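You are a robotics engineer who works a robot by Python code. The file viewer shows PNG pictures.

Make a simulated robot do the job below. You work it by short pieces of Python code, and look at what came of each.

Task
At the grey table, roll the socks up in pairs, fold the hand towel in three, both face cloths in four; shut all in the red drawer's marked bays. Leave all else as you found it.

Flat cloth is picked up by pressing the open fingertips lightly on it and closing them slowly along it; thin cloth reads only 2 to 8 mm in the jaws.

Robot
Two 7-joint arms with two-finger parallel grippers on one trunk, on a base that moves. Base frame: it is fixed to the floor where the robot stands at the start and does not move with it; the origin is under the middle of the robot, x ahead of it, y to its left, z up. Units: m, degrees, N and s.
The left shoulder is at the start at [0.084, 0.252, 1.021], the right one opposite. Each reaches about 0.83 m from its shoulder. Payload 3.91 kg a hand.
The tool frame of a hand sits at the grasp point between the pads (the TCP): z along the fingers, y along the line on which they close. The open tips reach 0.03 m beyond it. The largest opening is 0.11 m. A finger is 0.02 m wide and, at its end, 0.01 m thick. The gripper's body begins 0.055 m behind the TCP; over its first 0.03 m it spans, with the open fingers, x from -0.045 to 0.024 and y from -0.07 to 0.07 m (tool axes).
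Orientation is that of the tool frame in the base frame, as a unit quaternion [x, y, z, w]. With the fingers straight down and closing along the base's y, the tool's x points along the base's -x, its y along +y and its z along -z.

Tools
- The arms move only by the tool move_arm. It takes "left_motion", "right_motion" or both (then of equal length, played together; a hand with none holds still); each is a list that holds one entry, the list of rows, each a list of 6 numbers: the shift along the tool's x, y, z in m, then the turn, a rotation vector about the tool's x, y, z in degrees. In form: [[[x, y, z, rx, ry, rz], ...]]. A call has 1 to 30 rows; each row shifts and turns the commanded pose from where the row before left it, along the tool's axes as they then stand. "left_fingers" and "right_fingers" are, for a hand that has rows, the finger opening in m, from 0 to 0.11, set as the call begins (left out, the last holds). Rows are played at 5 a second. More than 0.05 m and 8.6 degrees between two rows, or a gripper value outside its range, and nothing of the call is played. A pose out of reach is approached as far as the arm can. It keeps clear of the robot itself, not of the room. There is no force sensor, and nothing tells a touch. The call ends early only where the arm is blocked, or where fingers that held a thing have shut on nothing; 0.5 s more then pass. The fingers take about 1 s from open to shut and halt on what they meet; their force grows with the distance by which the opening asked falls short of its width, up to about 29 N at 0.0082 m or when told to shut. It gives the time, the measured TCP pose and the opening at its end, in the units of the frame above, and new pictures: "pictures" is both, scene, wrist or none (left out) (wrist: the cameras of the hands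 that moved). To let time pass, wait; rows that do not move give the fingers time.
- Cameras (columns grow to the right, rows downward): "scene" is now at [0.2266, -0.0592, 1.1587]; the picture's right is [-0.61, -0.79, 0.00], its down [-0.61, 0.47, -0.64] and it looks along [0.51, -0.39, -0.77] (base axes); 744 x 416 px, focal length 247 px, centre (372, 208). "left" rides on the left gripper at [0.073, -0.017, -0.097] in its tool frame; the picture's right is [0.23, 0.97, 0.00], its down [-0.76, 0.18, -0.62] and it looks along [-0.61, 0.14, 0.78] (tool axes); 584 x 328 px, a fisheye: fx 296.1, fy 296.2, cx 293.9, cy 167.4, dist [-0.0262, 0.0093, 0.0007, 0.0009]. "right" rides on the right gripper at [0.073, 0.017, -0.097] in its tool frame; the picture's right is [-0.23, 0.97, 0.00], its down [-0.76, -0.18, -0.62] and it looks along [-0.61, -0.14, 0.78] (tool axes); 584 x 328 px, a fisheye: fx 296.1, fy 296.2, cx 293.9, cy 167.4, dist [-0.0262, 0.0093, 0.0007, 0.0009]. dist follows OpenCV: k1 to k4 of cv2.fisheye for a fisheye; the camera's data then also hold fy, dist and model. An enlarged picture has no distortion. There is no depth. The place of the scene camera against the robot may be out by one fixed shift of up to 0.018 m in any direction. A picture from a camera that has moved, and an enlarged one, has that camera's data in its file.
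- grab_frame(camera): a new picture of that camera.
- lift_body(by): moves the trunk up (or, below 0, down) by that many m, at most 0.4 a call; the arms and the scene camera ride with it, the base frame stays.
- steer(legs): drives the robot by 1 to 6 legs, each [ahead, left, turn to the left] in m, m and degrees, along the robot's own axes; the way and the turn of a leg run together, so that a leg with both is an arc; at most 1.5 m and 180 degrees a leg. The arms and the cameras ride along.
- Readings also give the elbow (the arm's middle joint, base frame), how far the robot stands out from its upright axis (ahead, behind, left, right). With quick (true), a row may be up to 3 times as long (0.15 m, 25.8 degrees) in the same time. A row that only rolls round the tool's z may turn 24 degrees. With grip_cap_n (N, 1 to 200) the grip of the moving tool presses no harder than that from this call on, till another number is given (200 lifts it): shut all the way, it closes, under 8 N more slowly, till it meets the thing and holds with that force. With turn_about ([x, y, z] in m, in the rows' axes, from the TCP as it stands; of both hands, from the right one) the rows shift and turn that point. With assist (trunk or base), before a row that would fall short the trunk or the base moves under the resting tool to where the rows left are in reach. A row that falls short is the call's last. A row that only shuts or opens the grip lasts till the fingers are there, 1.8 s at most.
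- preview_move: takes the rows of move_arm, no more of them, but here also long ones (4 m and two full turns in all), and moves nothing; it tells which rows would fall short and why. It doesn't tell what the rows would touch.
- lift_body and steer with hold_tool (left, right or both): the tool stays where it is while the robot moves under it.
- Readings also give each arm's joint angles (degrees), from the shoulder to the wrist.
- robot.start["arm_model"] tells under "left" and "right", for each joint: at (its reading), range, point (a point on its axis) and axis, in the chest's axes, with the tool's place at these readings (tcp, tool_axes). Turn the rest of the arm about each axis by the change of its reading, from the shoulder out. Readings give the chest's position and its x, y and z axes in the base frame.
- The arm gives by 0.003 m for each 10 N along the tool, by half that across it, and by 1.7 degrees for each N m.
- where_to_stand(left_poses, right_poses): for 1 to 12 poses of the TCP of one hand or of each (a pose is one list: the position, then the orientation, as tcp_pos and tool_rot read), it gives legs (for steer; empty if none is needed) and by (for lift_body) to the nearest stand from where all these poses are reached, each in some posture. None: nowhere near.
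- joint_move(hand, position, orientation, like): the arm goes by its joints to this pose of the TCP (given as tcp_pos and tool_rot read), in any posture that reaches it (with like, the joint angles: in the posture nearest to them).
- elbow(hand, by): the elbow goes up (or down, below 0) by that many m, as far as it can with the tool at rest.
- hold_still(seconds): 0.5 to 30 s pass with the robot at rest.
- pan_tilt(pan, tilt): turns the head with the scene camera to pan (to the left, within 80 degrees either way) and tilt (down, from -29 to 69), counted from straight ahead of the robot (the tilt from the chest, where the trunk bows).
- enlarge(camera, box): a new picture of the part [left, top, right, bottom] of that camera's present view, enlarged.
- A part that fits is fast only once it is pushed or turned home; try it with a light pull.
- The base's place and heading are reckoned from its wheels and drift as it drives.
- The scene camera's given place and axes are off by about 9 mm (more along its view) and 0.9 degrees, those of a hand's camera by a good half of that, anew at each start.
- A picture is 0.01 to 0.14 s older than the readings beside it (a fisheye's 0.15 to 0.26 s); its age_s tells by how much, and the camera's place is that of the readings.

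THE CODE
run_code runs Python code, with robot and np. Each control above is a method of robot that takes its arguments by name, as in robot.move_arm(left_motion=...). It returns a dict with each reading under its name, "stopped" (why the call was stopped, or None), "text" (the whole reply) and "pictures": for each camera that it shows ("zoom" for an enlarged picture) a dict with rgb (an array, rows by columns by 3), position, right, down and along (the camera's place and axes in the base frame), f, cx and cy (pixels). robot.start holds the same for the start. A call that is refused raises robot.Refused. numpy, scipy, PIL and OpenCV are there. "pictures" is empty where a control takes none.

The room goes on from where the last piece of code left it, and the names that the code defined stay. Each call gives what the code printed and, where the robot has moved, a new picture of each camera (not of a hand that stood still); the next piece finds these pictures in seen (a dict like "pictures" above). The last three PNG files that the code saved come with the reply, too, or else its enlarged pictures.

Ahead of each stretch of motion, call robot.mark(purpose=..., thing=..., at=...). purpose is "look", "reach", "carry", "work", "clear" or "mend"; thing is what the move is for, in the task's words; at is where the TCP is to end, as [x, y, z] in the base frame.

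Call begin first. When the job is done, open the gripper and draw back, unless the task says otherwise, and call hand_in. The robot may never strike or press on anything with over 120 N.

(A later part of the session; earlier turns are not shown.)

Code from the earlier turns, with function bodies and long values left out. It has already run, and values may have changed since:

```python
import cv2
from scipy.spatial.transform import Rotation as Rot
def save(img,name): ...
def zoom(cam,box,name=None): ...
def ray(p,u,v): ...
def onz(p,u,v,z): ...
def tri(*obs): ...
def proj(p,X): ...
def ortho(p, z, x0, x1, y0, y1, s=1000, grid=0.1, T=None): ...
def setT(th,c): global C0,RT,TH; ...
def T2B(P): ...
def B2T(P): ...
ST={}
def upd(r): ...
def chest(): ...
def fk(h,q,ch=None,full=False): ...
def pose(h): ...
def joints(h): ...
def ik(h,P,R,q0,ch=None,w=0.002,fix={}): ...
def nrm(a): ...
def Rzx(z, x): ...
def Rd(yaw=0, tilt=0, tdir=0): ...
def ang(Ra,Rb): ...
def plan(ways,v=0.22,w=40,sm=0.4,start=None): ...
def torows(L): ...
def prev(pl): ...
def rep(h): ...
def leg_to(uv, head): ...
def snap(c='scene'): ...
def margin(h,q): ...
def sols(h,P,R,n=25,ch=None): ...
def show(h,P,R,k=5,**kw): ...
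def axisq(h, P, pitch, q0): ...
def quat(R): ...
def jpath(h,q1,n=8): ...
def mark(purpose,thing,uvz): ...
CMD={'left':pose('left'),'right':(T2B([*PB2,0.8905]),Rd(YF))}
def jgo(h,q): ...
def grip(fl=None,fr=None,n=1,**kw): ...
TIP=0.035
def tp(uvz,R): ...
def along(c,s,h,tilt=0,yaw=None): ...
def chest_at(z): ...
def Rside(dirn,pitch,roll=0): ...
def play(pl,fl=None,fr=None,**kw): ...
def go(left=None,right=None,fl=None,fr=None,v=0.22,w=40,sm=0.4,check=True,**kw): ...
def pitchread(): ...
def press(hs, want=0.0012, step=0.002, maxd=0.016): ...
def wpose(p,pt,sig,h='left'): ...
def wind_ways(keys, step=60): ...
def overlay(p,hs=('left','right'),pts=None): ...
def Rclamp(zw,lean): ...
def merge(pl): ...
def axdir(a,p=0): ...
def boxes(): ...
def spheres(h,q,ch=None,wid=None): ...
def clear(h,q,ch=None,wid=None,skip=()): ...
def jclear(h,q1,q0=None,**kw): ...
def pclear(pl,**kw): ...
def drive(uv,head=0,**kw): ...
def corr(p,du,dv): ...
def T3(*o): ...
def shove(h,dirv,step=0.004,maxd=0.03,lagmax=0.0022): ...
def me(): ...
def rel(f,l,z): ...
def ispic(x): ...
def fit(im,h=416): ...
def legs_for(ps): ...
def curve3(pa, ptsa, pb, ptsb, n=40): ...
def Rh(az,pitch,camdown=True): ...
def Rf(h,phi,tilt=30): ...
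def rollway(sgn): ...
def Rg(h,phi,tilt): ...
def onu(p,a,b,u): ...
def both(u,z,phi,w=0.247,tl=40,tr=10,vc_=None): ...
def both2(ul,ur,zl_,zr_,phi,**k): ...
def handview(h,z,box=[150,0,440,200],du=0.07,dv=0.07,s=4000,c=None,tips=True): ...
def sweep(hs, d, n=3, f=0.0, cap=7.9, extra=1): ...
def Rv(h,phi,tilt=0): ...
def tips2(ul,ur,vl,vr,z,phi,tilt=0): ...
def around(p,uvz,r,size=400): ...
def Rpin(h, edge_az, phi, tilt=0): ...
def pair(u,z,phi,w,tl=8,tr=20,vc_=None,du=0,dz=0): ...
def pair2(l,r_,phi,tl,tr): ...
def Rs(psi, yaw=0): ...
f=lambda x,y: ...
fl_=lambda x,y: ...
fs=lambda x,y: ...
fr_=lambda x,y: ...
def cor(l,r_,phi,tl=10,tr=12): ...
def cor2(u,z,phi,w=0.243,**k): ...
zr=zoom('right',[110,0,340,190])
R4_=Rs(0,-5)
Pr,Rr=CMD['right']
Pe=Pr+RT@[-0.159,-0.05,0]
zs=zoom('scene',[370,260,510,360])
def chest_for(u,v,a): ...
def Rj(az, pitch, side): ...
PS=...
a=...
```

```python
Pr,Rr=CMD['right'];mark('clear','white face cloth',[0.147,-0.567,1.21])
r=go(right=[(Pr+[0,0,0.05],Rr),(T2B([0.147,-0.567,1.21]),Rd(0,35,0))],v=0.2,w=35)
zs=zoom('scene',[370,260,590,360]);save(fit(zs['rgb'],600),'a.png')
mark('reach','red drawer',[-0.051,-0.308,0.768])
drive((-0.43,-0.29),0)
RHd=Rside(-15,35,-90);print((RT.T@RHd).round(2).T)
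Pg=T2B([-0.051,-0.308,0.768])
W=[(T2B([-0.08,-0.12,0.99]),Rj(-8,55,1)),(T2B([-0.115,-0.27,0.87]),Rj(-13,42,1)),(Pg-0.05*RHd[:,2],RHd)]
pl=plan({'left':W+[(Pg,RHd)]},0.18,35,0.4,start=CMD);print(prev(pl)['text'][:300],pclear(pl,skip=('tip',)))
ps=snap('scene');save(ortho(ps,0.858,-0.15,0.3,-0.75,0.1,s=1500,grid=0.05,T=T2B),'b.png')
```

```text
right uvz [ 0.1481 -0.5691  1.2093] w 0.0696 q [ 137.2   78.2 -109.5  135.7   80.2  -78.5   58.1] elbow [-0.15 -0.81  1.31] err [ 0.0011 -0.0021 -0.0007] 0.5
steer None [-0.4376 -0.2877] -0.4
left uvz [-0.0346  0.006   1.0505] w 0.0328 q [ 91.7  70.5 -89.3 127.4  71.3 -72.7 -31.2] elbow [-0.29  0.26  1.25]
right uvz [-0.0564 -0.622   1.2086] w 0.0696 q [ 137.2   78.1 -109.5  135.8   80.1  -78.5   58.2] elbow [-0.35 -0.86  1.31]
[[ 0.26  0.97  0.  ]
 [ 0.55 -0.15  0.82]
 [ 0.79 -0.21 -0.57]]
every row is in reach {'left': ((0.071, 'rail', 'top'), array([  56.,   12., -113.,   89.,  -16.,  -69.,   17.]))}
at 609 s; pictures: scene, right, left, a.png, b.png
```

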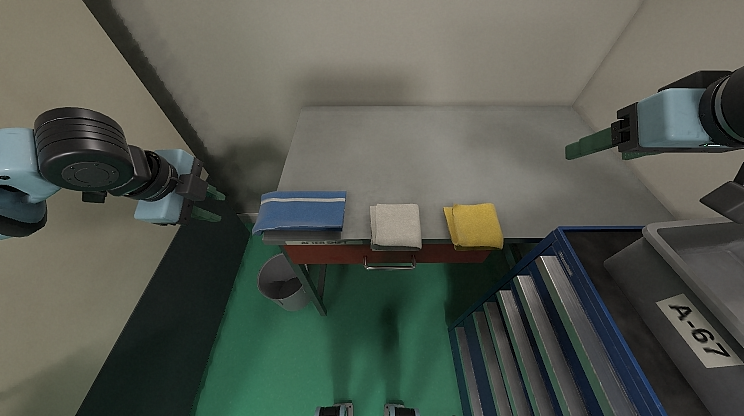

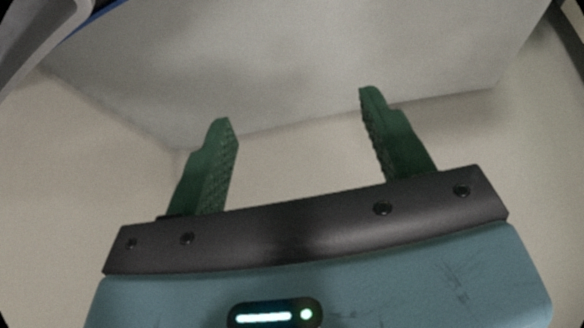

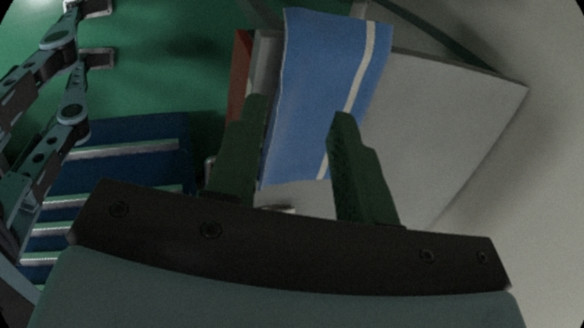

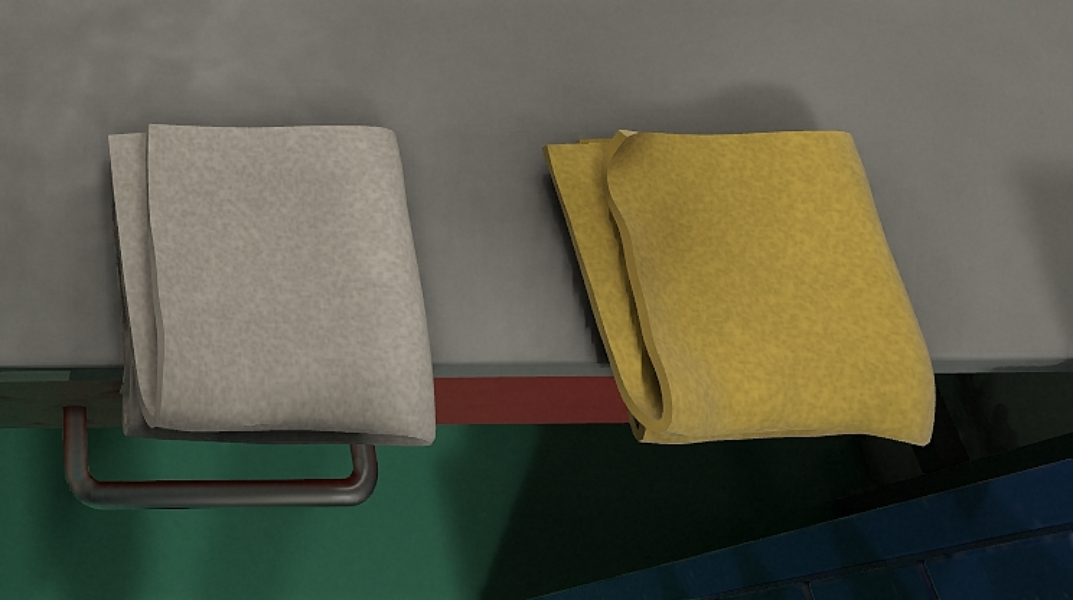

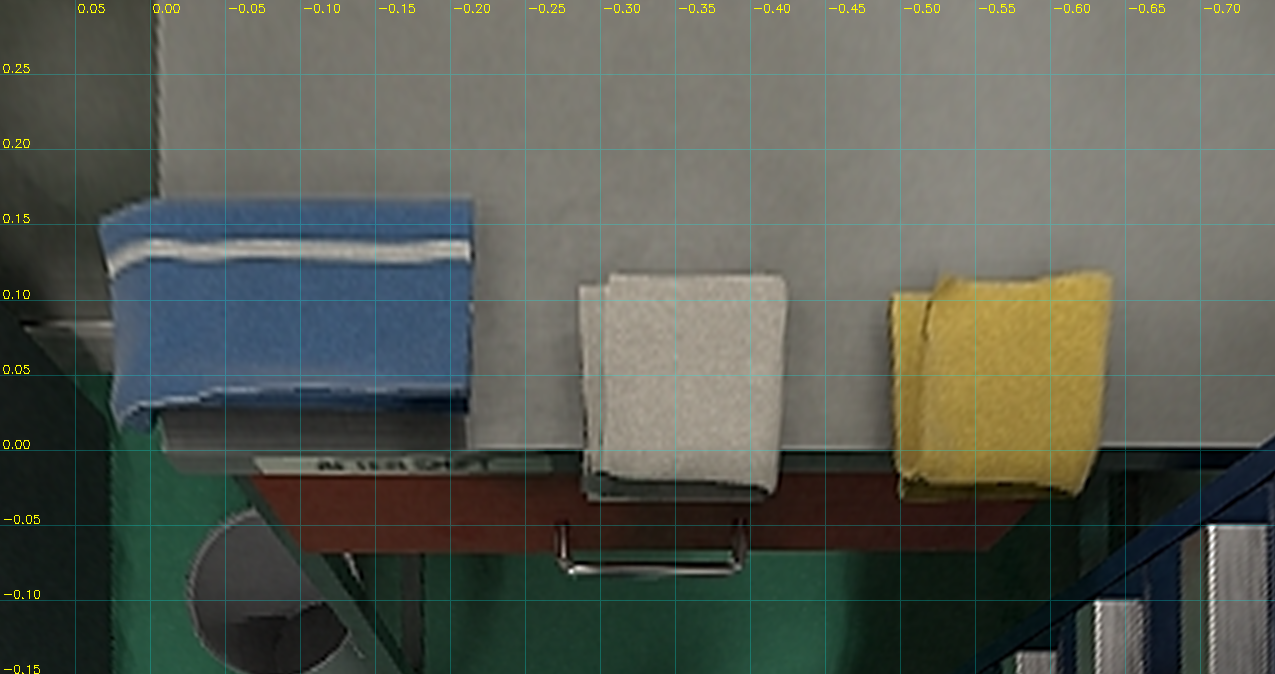

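```python
r=go(left=W,fl=0.033,v=0.18,w=35)
zl=zoom('left',[170,0,430,230]);im=zl['rgb'].copy()
for u,v in proj(zl,[T2B([-0.033,vv,0.757]) for vv in(-0.285,-0.313,-0.35,-0.41)]):cv2.circle(im,(int(u),int(v)),3,(0,255,255),-1)
for u,v in proj(zl,[Pg+RHd@[x,s*0.0165,TIP] for s in(-1,1) for x in(-0.01,0.01)]):cv2.circle(im,(int(u),int(v)),3,(255,0,0),-1)
save(im,'a.png')
```

```text
left uvz [-0.0915 -0.2979  0.7969] w 0.0328 q [  55.9   15.  -114.3  100.5  -16.2  -77.9   16.2] elbow [-0.19  0.02  1.03] err [-0.0009 -0.0005  0.0002] 0.1
at 612 s; pictures: scene, left, a.png
```

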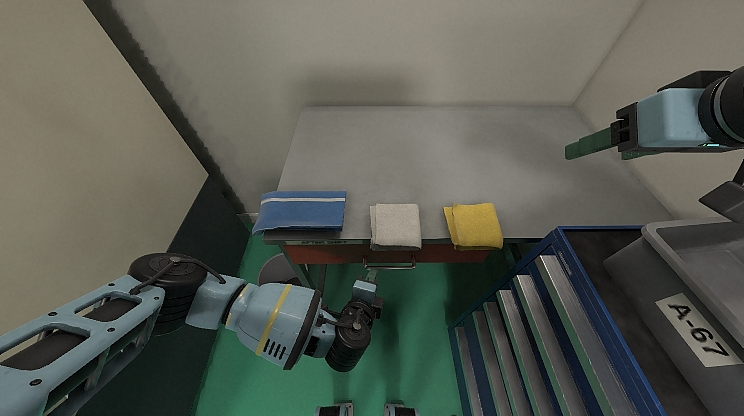

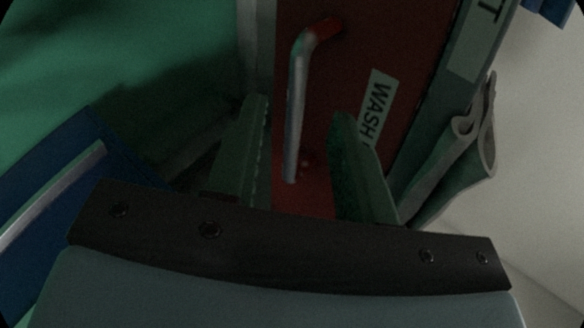

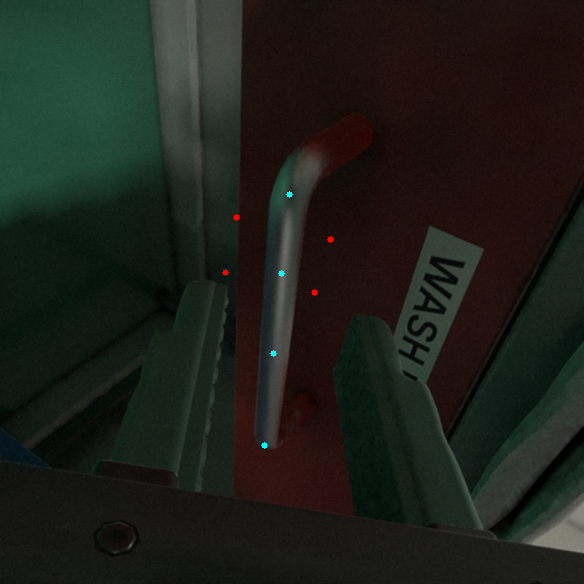

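```python
r=go(left=[(Pg,RHd)],v=0.08,sm=0.3)
grip(fl=0,grip_cap_n=200)
mark('work','red drawer',[-0.301,-0.308,0.768])
r=go(left=[(Pg+RT@[-0.04,0,0],RHd)],v=0.06,sm=0.3)
if not r['bad'] and ST['left_width']>0.008:
    u0,v0,a0=me();r=drive((u0-0.205,v0),a0)
ps=snap('scene');save(zoom('scene',[270,150,520,300])['rgb'],'a.png')
```

```text
left uvz [-0.0514 -0.3083  0.7687] w 0.0328 q [  55.4   11.9 -112.6   88.7  -15.4  -69.1   17.1] elbow [-0.19  0.    1.03] err [-0.0004 -0.0003  0.0007] 0.3
left uvz [-0.0505 -0.3085  0.7697] w 0.0149 q [  55.2   11.9 -112.3   88.6  -15.9  -69.2   17.8] elbow [-0.19  0.    1.03] t 614.3
left uvz [-0.0896 -0.3093  0.77  ] w 0.0146 q [  53.1   12.3 -114.2   93.4  -18.5  -75.    18.9] elbow [-0.2   0.    1.02] err [ 0.0014 -0.0013  0.002 ] 1.3
steer None [-0.6349 -0.2896] -0.2
left uvz [-0.297  -0.3128  0.7701] w 0.0145 q [  53.    12.  -114.1   93.4  -18.3  -74.6   18.9] elbow [-0.41  0.    1.02]
right uvz [-0.2621 -0.6229  1.2091] w 0.0696 q [ 137.3   78.1 -109.5  135.8   80.2  -78.6   58.2] elbow [-0.56 -0.86  1.31]
at 618 s; pictures: scene, right, left, a.png
```

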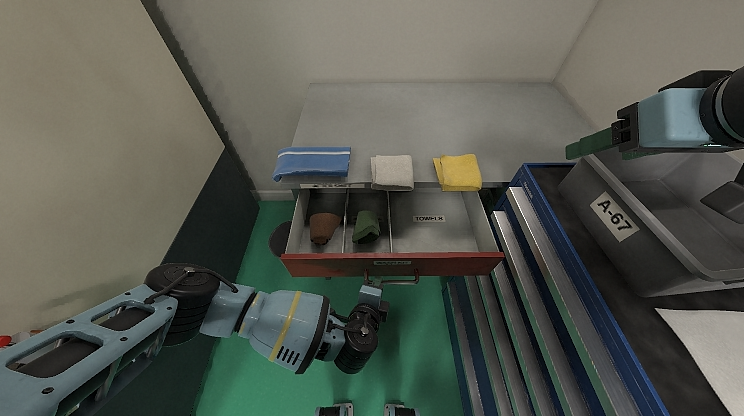

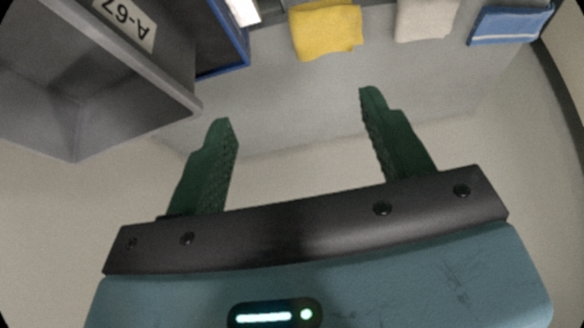

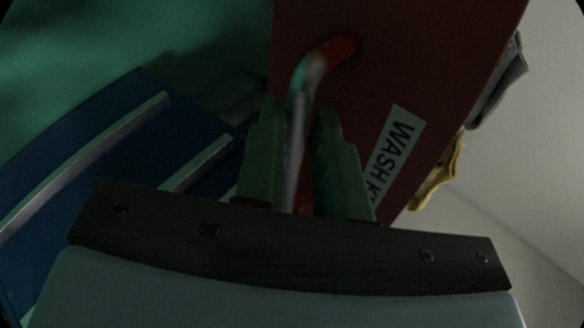

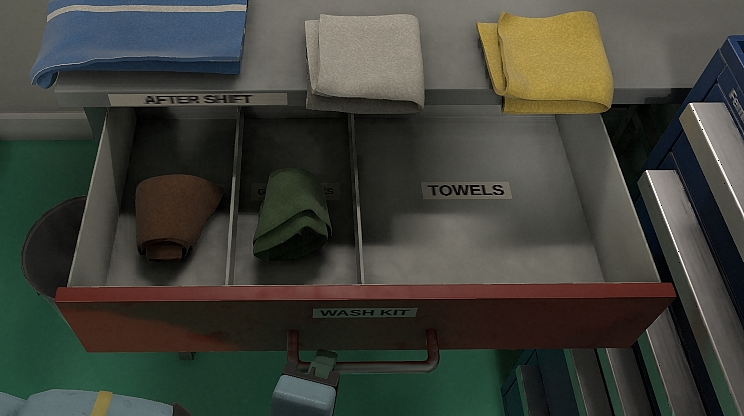

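```python
DO=0.246
zs=zoom('scene',[270,150,520,300]);zr=zoom('right',[230,0,500,40])
save(np.vstack([ortho(zs,0.708,-0.27,0.16,-0.7,0.0,s=1500,grid=0.05,T=T2B),ortho(zs,0.755,-0.27,0.05,-0.7,0.0,s=1500,grid=0.05,T=T2B)]),'a.png');save(zr['rgb'],'b.png')
for nm,q,z in[('front top inner L',(70,287),0.82),('front top inner R',(660,283),0.82),('front top outer R',(676,296),0.82),('floor back R',(557,116),0.708),('floor R near',(606,282),0.708),('div top near',(360,284),0.755),('div top far',(352,115),0.755),('wall R top near',(660,282),0.80),('wall R top far',(600,114),0.80)]:print(nm,B2T(onz(zs,*q,z)).round(3))
```

```text
front top inner L [-0.227 -0.066  0.82 ]
front top inner R [-0.225 -0.63   0.82 ]
front top outer R [-0.238 -0.641  0.82 ]
floor back R [ 0.089 -0.634  0.708]
floor R near [-0.164 -0.633  0.708]
div top near [-0.191 -0.348  0.755]
div top far [ 0.05  -0.35   0.755]
wall R top near [-0.213 -0.642  0.8  ]
wall R top far [ 0.01  -0.642  0.8  ]
at 618 s; pictures: a.png, b.png
```

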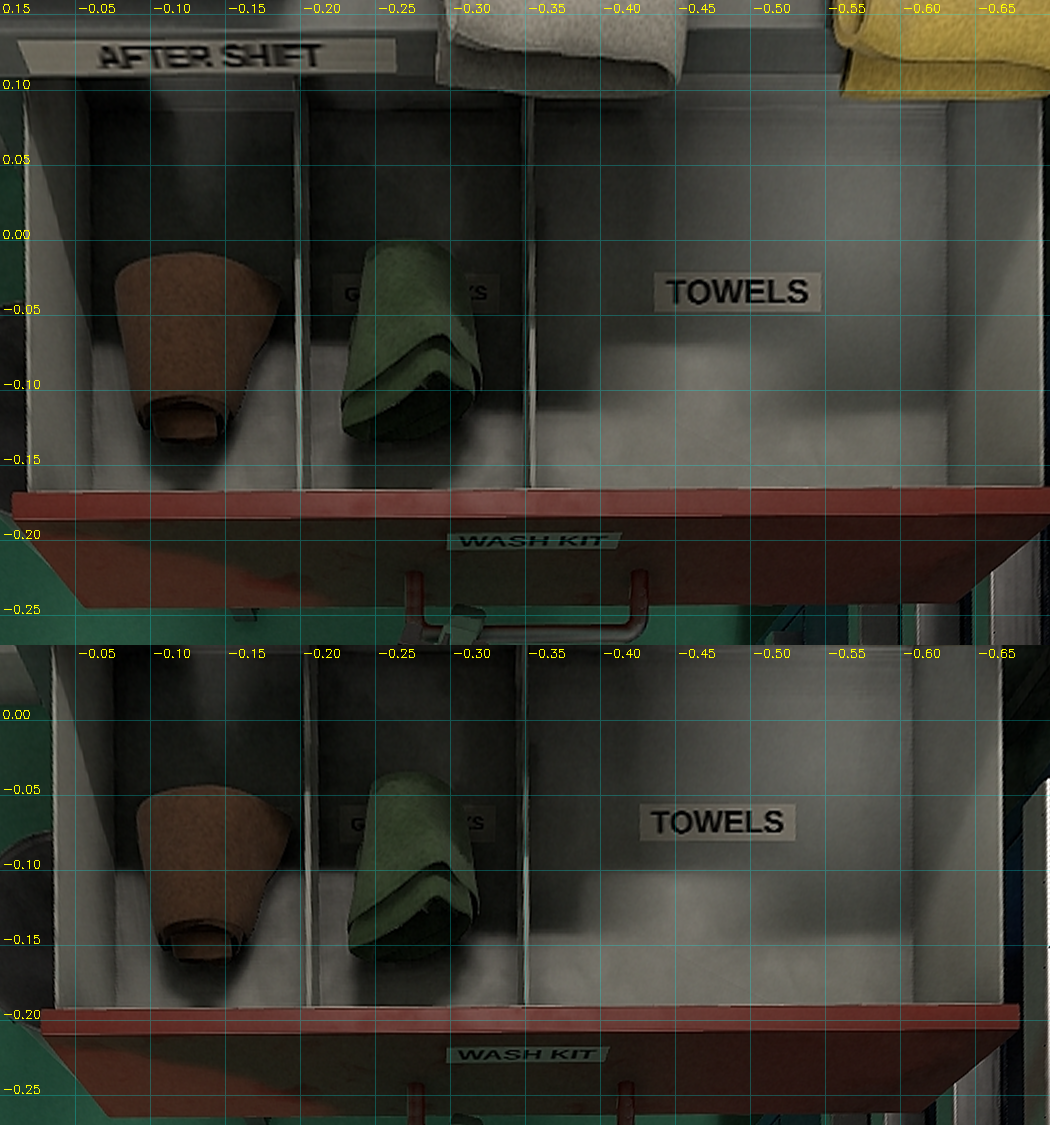

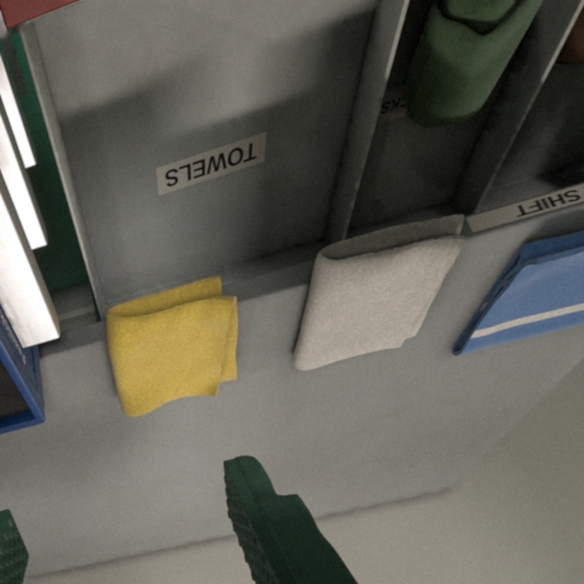

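```python
mark('clear','red drawer',[-0.29,-0.30,0.96])
grip(fl=0.036)
Pl,Rl=CMD['left']
W=[(Pl-0.035*Rl[:,2],Rl),(T2B([-0.32,-0.30,0.88]),Rj(-12,37,1)),(T2B([-0.27,-0.30,0.96]),Rj(0,35,1))]
pl=plan({'left':W},0.15,35,0.4,start=CMD);print(prev(pl)['text'][:300],pclear(pl,skip=('tip',)))
PS={'y pick':tp([0.0,-0.565,0.862],Rj(-8,25,1)),'y a':tp([-0.11,-0.57,0.74],Rj(-3,50,1)),'y b':tp([-0.025,-0.57,0.725],Rj(-3,45,1)),'w pick':tp([0.0,-0.36,0.862],Rj(-5,25,1)),
'towel pick':tp([0.095,-0.012,0.858],Rj(-78,22,1)),'towel a':tp([-0.14,-0.60,0.96],Rj(-80,75,1)),'towel b':tp([-0.14,-0.395,0.725],Rj(-80,80,1))}
for st in[(-0.48,-0.345,-20)]:
    ch=chest_for(*st);print(st);q=joints('left')
    for k,(P,R) in PS.items():
        q,e,a=ik('left',P,R,q,ch,w=0.003,fix={});pts=fk('left',q,ch,full=True)[2];print('  ',k,q.round(),round(e,3),round(a),'elbow',B2T(pts[3]).round(2))
```

```text
left uvz [-0.2973 -0.3126  0.7701] w 0.0355 q [  52.9   12.  -114.    93.4  -18.4  -74.7   18.9] elbow [-0.41  0.    1.02] t 618.6
every row is in reach {'left': ((0.086, 'rail', 'dfront'), array([  64.,   12.,  -97.,  117.,   -0., -105.,    7.]))}
(-0.48, -0.345, -20)
   y pick [ 61.  -4. -98.  70.  -9. -87.  16.] 0.0 0 elbow [-0.17 -0.25  1.06]
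   y a [ 49. -12. -93.  59.   4. -81.  15.] 0.0 0 elbow [-0.23 -0.27  1.02]
   y b [ 52. -16. -93.  38.   3. -66.  14.] 0.0 0 elbow [-0.23 -0.3   1.04]
   w pick [ 55.  30. -98. 108. -18. -94.  17.] 0.0 0 elbow [-0.14 -0.05  1.05]
   towel pick [ 48.  62. -79.  37.  -3.  77. -35.] 0.0 0 elbow [-0.19  0.11  1.12]
   towel a [  85.    2.  -89.   87. -110.   77.  116.] 0.0 0 elbow [-0.1  -0.24  1.18]
   towel b [  65.   27. -105.   97. -130.   58.  114.] 0.0 0 elbow [-0.11 -0.08  1.08]
at 619 s; pictures: scene, left
```

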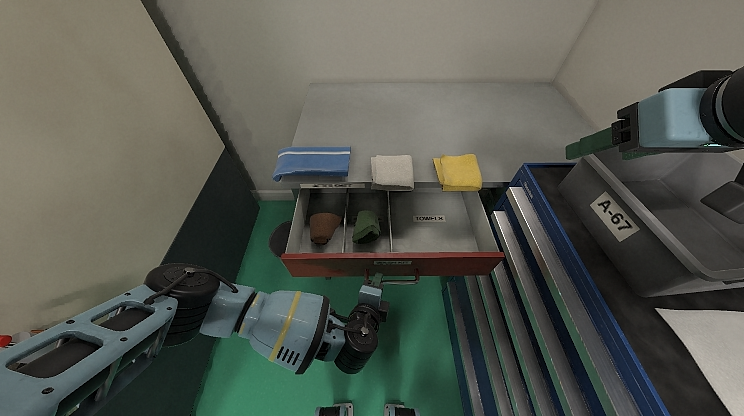

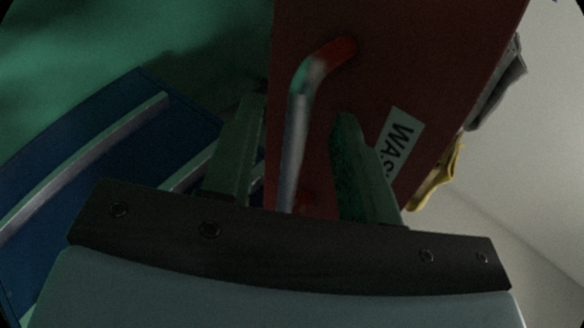

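```python
r=go(left=W,v=0.16,w=35)
mark('reach','yellow face cloth',[-0.03,-0.563,0.877])
r=drive((-0.48,-0.37),-21)
ps=snap('scene');zs=zoom('scene',[130,130,450,330])
save(ortho(ps,0.858,-0.3,0.25,-0.75,0.1,s=1500,grid=0.05,T=T2B),'a.png')
```

```text
left uvz [-0.2705 -0.2985  0.9594] w 0.0355 q [  63.6   12.8  -97.4  117.6   -0.6 -104.6    7. ] elbow [-0.36  0.01  1.07] err [-0.0005  0.0015 -0.0006] 0.4
steer None [-0.4861 -0.371 ] -20.9
left uvz [-0.1384 -0.5117  0.9592] w 0.0355 q [  63.6   12.8  -97.4  117.6   -0.6 -104.6    7. ] elbow [-0.12 -0.19  1.07]
right uvz [-0.2453 -0.8168  1.2085] w 0.0696 q [ 137.2   78.1 -109.6  135.8   80.1  -78.5   58.2] elbow [-0.61 -0.94  1.31]
at 623 s; pictures: scene, right, left, a.png
```

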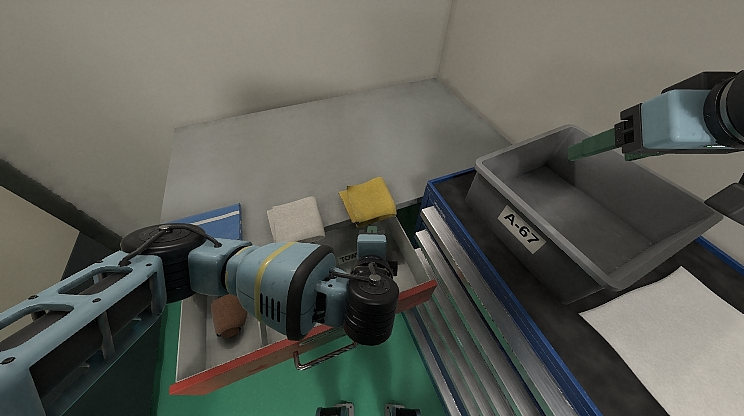

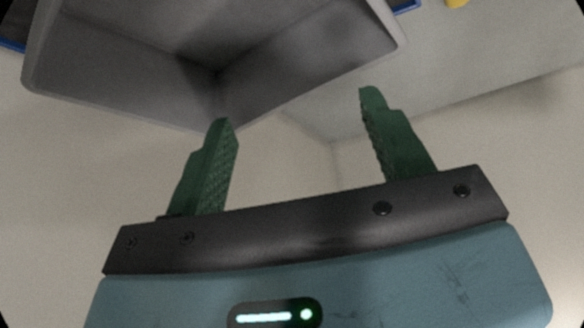

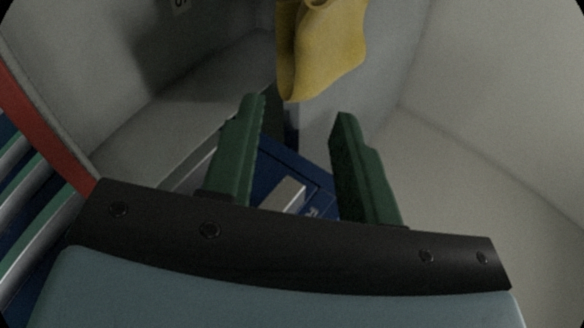

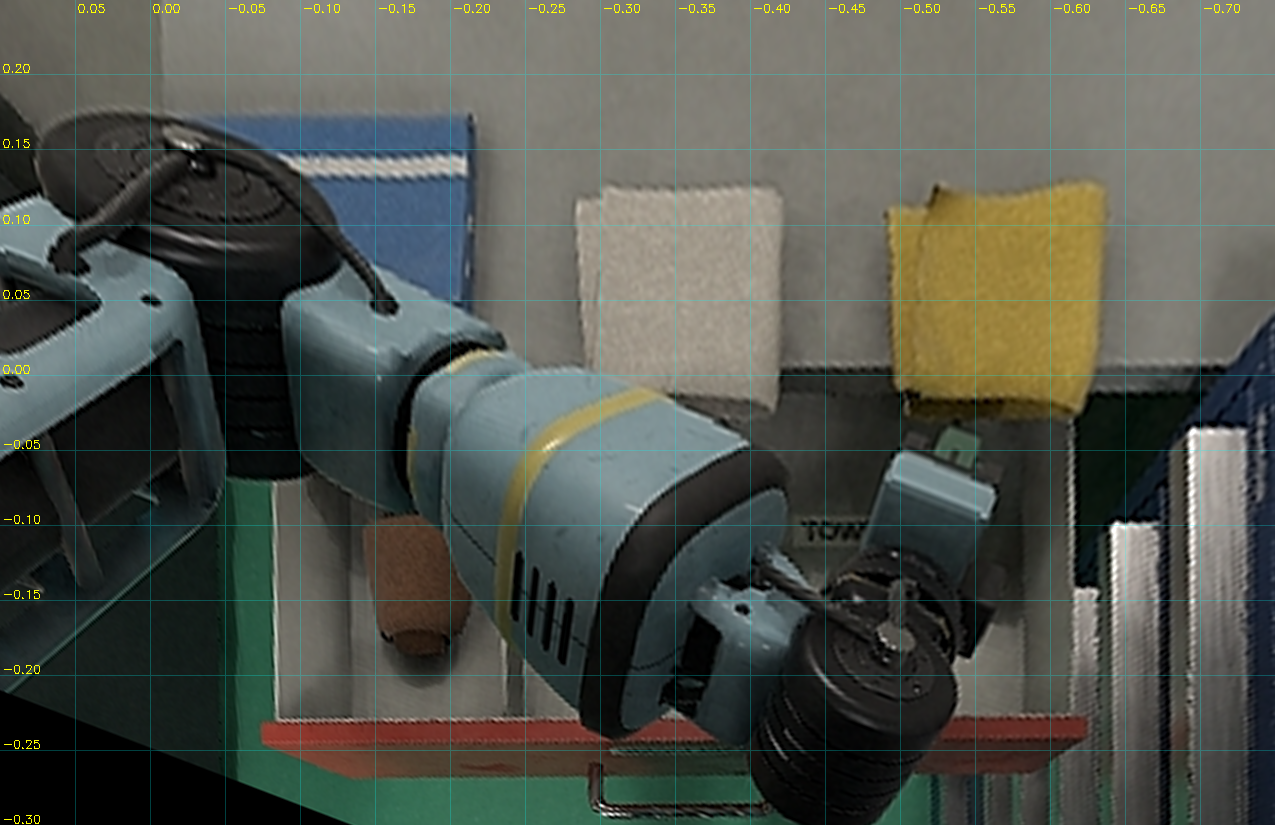

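```python
RY=Rj(-8,20,1)
W=[tp([-0.075,-0.548,0.89],Rj(-12,26,1)),tp([-0.048,-0.556,0.864],RY)]
pl=plan({'left':W+[tp([0.006,-0.563,0.860],RY)]},0.12,35,0.4,start=CMD);print(prev(pl)['text'][:300],pclear(pl,wid=0.07,skip=('tip',)))
r=go(left=W,fl=0.07,v=0.12,w=35)
zl=zoom('left',[170,0,430,230]);im=zl['rgb'].copy()
for u,v in proj(zl,[T2B([0.012,vv,zz]) for vv in(-0.48,-0.52,-0.563,-0.6,-0.65) for zz in(0.852,0.82)]):cv2.circle(im,(int(u),int(v)),3,(0,255,255),-1)
Pg=tp([0.006,-0.563,0.860],RY)[0]
for u,v in proj(zl,[Pg+RY@[x,s*0.035,TIP] for s in(-1,1) for x in(-0.01,0.01)]):cv2.circle(im,(int(u),int(v)),3,(255,0,0),-1)
zs=zoom('scene',[325,165,425,260]);save(np.hstack([cv2.convertScaleAbs(im,alpha=1.5),fit(zs['rgb'],584)]),'a.png')
```

```text
every row is in reach {'left': ((0.037, 'rail', 'dfront'), array([  60.,    2., -102.,   76.,  -14.,  -90.,   20.]))}
left uvz [-0.0805 -0.551   0.8757] w 0.0695 q [  57.1    1.4 -102.8   83.5  -16.9  -98.6   19.1] elbow [-0.16 -0.25  1.04] err [ 0.0001  0.0004 -0.0003] 0.4
at 625 s; pictures: scene, left, a.png
```

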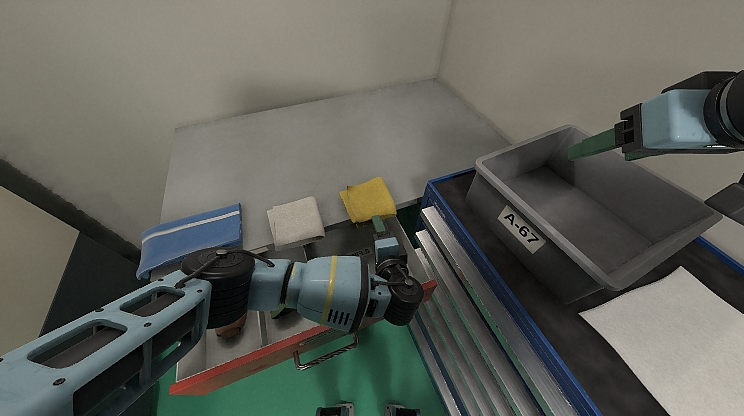

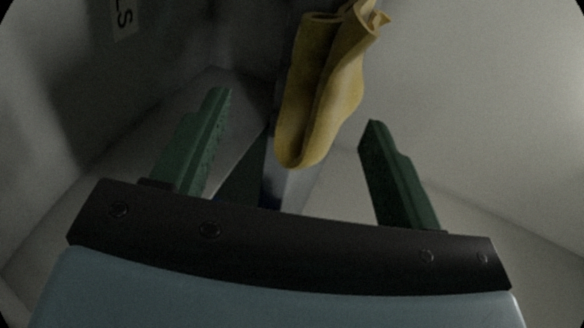

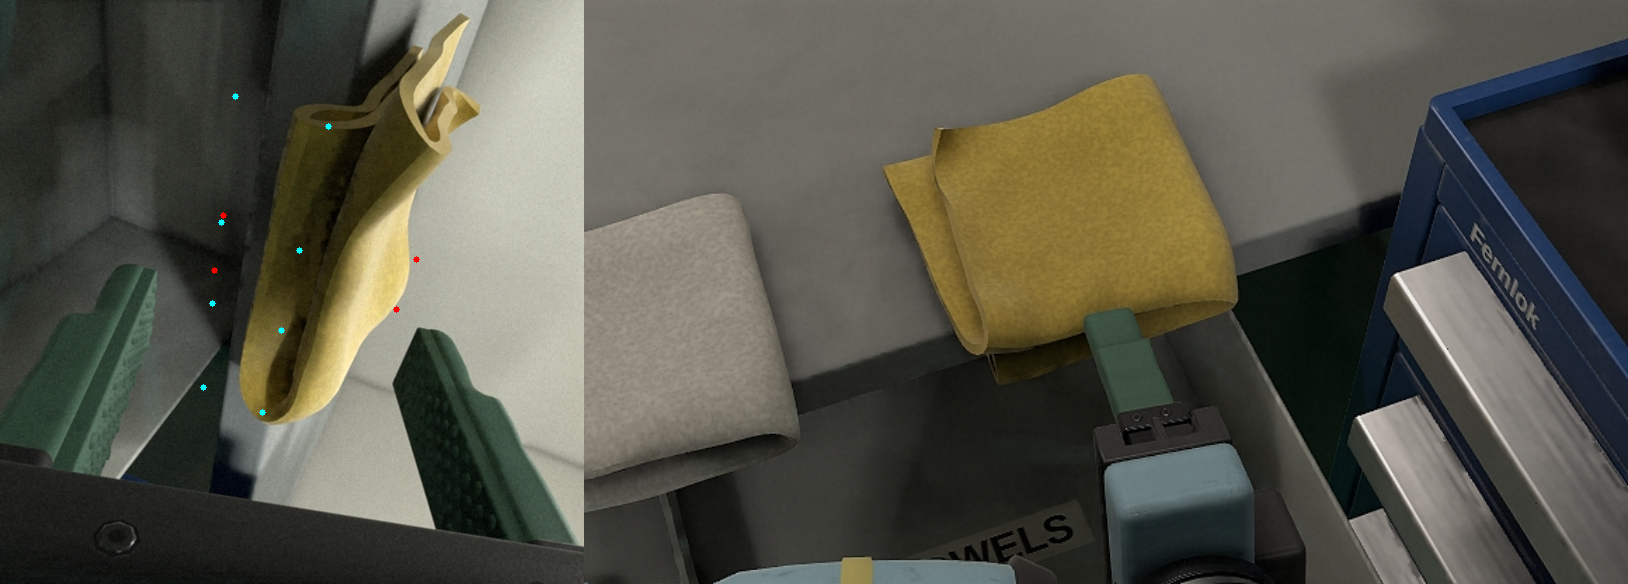

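```python
r=go(left=[tp([-0.028,-0.559,0.856],RY),tp([0.004,-0.563,0.858],RY)],v=0.06,sm=0.3)
grip(fl=0,grip_cap_n=200)
mark('carry','yellow face cloth',[-0.05,-0.568,0.75])
r=go(left=[tp([-0.015,-0.562,0.885],Rj(-8,15,1)),tp([-0.075,-0.562,0.892],Rj(-7,15,1))],v=0.08,sm=0.3)
zl=zoom('left',[170,0,430,230]);zs=zoom('scene',[325,165,445,280]);save(np.hstack([cv2.convertScaleAbs(zl['rgb'],alpha=1.5),fit(zs['rgb'],584)]),'a.png')
```

```text
left uvz [-0.0289 -0.5582  0.8706] w 0.0695 q [  59.5    1.5 -101.5   75.9  -14.7  -90.1   19.6] elbow [-0.15 -0.25  1.05] err [-0.0003  0.0002  0.0006] 0.4
left uvz [-0.0296 -0.5588  0.8707] w 0.0147 q [  59.4    1.5 -101.4   75.9  -14.7  -90.1   19.6] elbow [-0.15 -0.25  1.05] t 628.1
left uvz [-0.1092 -0.557   0.9015] w 0.0143 q [  57.    -1.6 -104.5   85.8  -20.3 -106.4   18.7] elbow [-0.17 -0.26  1.04] err [-0.0007  0.0009  0.0004] 0.2
at 630 s; pictures: scene, left, a.png
```

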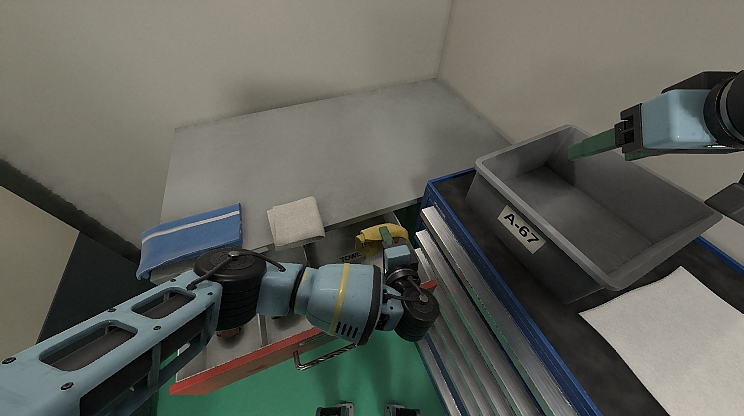

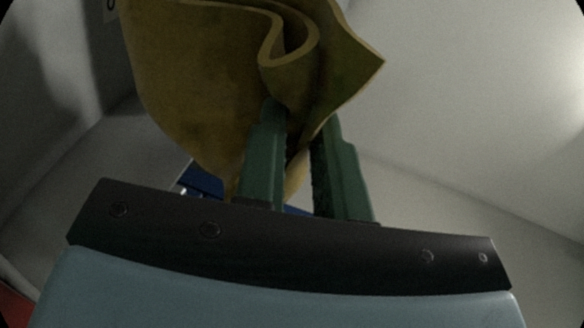

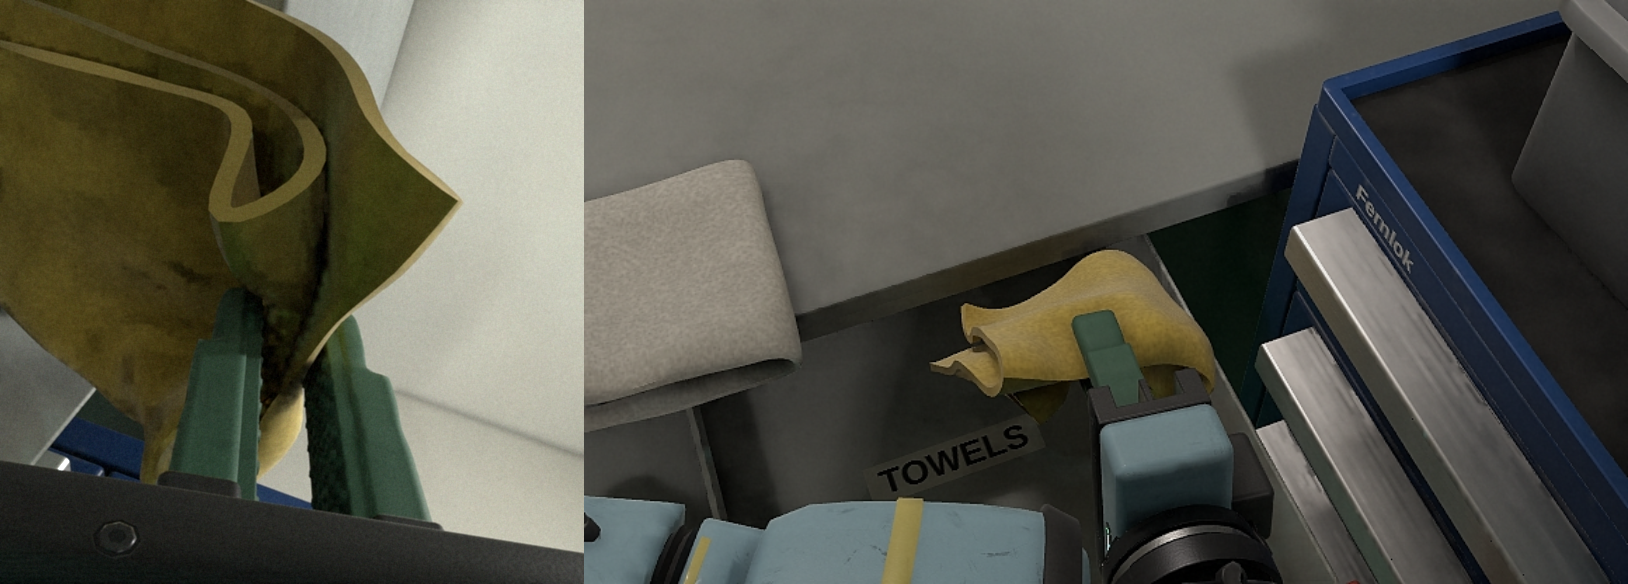

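```python
zl=zoom('left',[60,0,400,200]);im=cv2.convertScaleAbs(zl['rgb'],alpha=1.8)
for uu in(-0.1,-0.075,-0.05,-0.025):
    for zz in(0.78,0.80,0.82,0.85):
        u,v=proj(zl,T2B([uu,-0.505,zz])[None])[0];cv2.circle(im,(int(u),int(v)),2,(0,255,255),-1);cv2.putText(im,'%d,%d'%(uu*1000,zz*100),(int(u),int(v)-3),0,0.3,(255,255,255),1)
zr=zoom('right',[380,0,584,120]);save(np.hstack([cv2.resize(im,(800,800)),fit(zr['rgb'],800)]),'a.png')
```

```text
at 634 s; pictures: a.png
```

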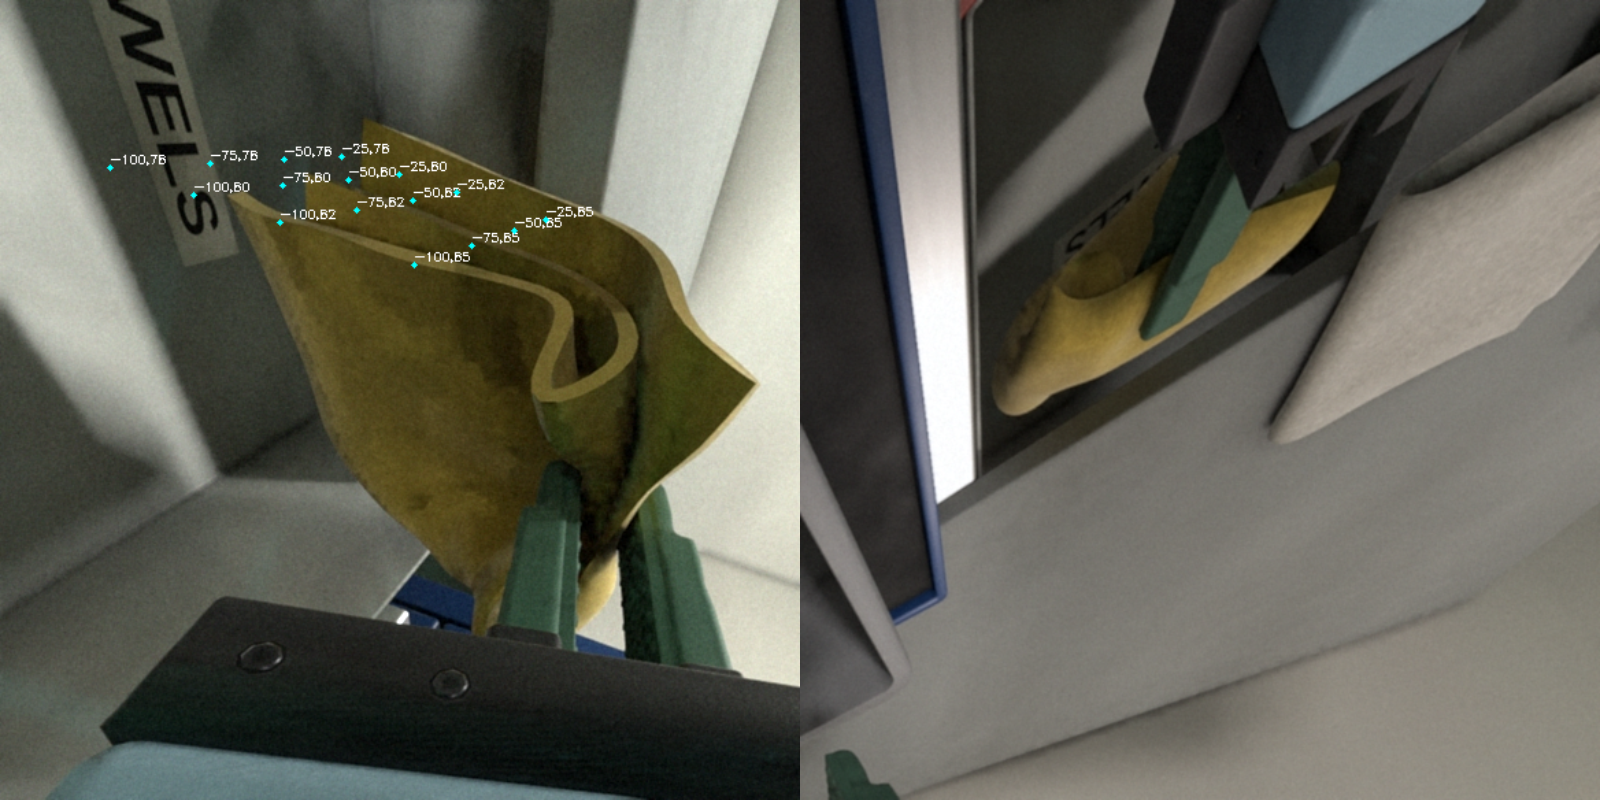

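```python
import inspect
print(rep('left'));print(rep('right'));print(me())
s0=snap('scene');l0=snap('left');r0=snap('right')
save(cv2.resize(s0['rgb'],None,fx=2,fy=2,interpolation=cv2.INTER_CUBIC),'a.png')
save(np.hstack([l0['rgb'],r0['rgb']]),'b.png')
print(B2T(s0['position']),B2T(l0['position']),B2T(r0['position']))
```

```text
left uvz [-0.1092 -0.557   0.9015] w 0.0143 q [  57.    -1.6 -104.5   85.8  -20.3 -106.4   18.7] elbow [-0.17 -0.26  1.04]
right uvz [-0.2459 -0.8163  1.2089] w 0.0696 q [ 137.2   78.1 -109.6  135.7   80.1  -78.5   58.2] elbow [-0.61 -0.94  1.31]
(np.float64(-0.48581231970694494), np.float64(-0.3711555065211307), np.float64(-21.0))
[-0.3847 -0.4105  1.4104] [-0.1988 -0.4729  0.9108] [-0.3482 -0.7604  1.2454]
at 634 s; pictures: a.png, b.png
```

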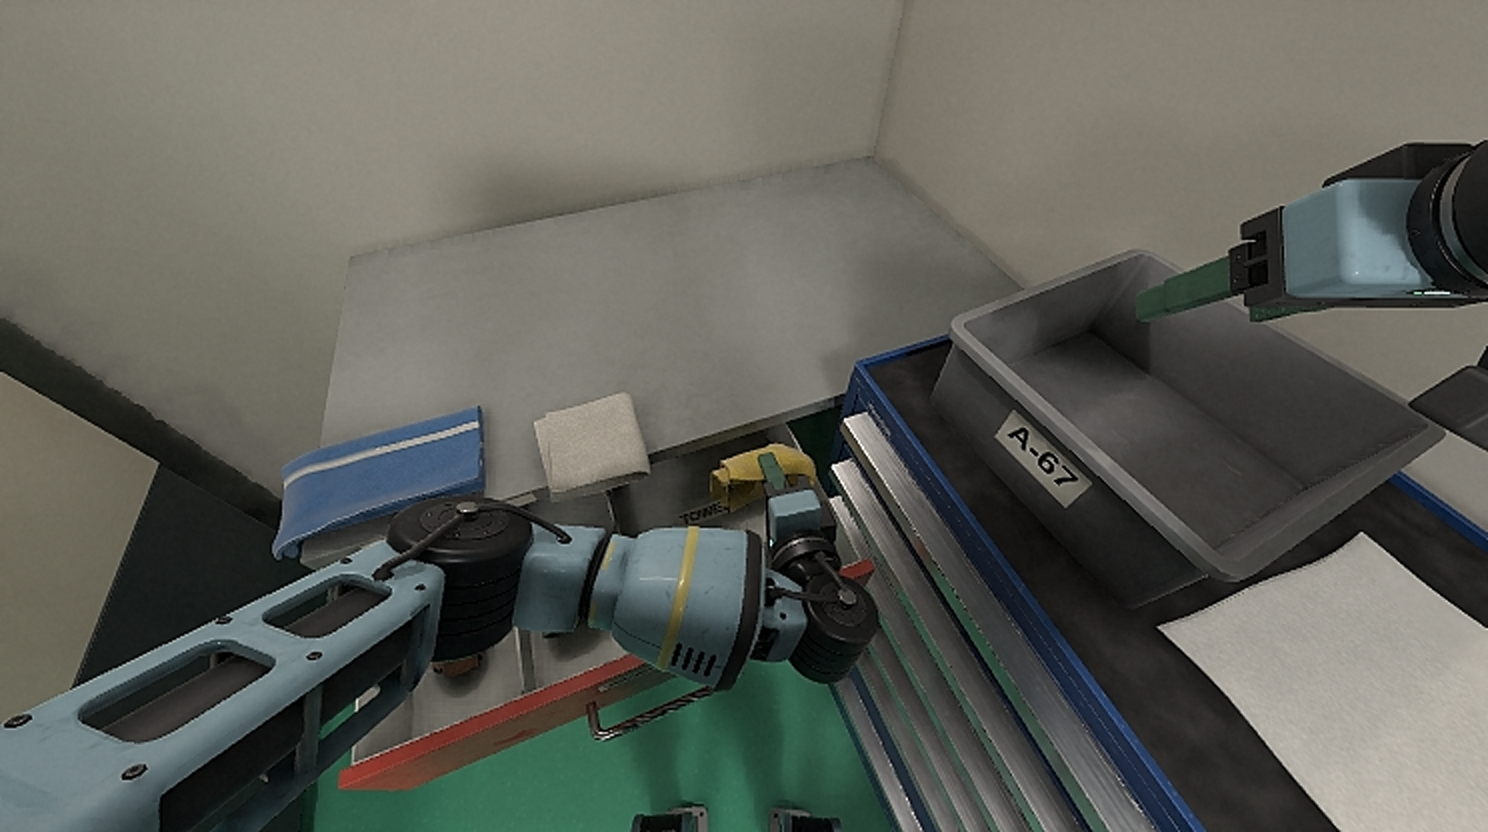

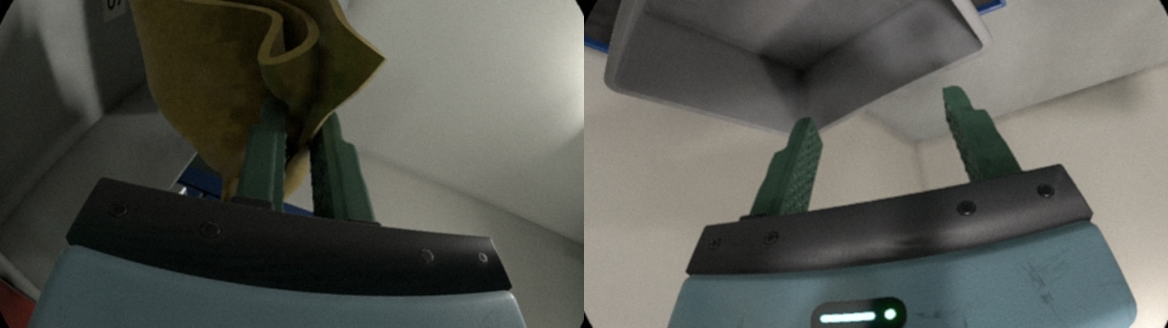

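```python
z1=zoom('scene',[320,190,440,290],'a.png')
z2=zoom('left',[100,0,420,200],'b.png')
print(boxes())
```

```text
{'top': ([0.008, -1.3, 0.822], [0.68, 0.0, 0.855]), 'body': ([0.012, -0.66, 0.69], [0.6, -0.02, 0.822]), 'cab': ([-0.95, -1.2, 0], [-0.025, -0.66, 0.963]), 'tub': ([-0.42, -1.08, 0.95], [-0.08, -0.76, 1.06]), 'wallL': ([-1.5, 0.49, 0], [1, 0.6, 2.5]), 'wallB': ([0.68, -1.4, 0], [0.8, 0.6, 2.5]), 'dfront': ([-0.23399999999999999, -0.645, 0.69], [-0.214, -0.035, 0.822]), 'dL': ([-0.23399999999999999, -0.06, 0.69], [0.02, -0.045, 0.8]), 'dR': ([-0.23399999999999999, -0.635, 0.69], [0.02, -0.62, 0.8]), 'dfloor': ([-0.23399999999999999, -0.635, 0.68], [0.02, -0.045, 0.7])}
at 634 s; pictures: a.png, b.png
```

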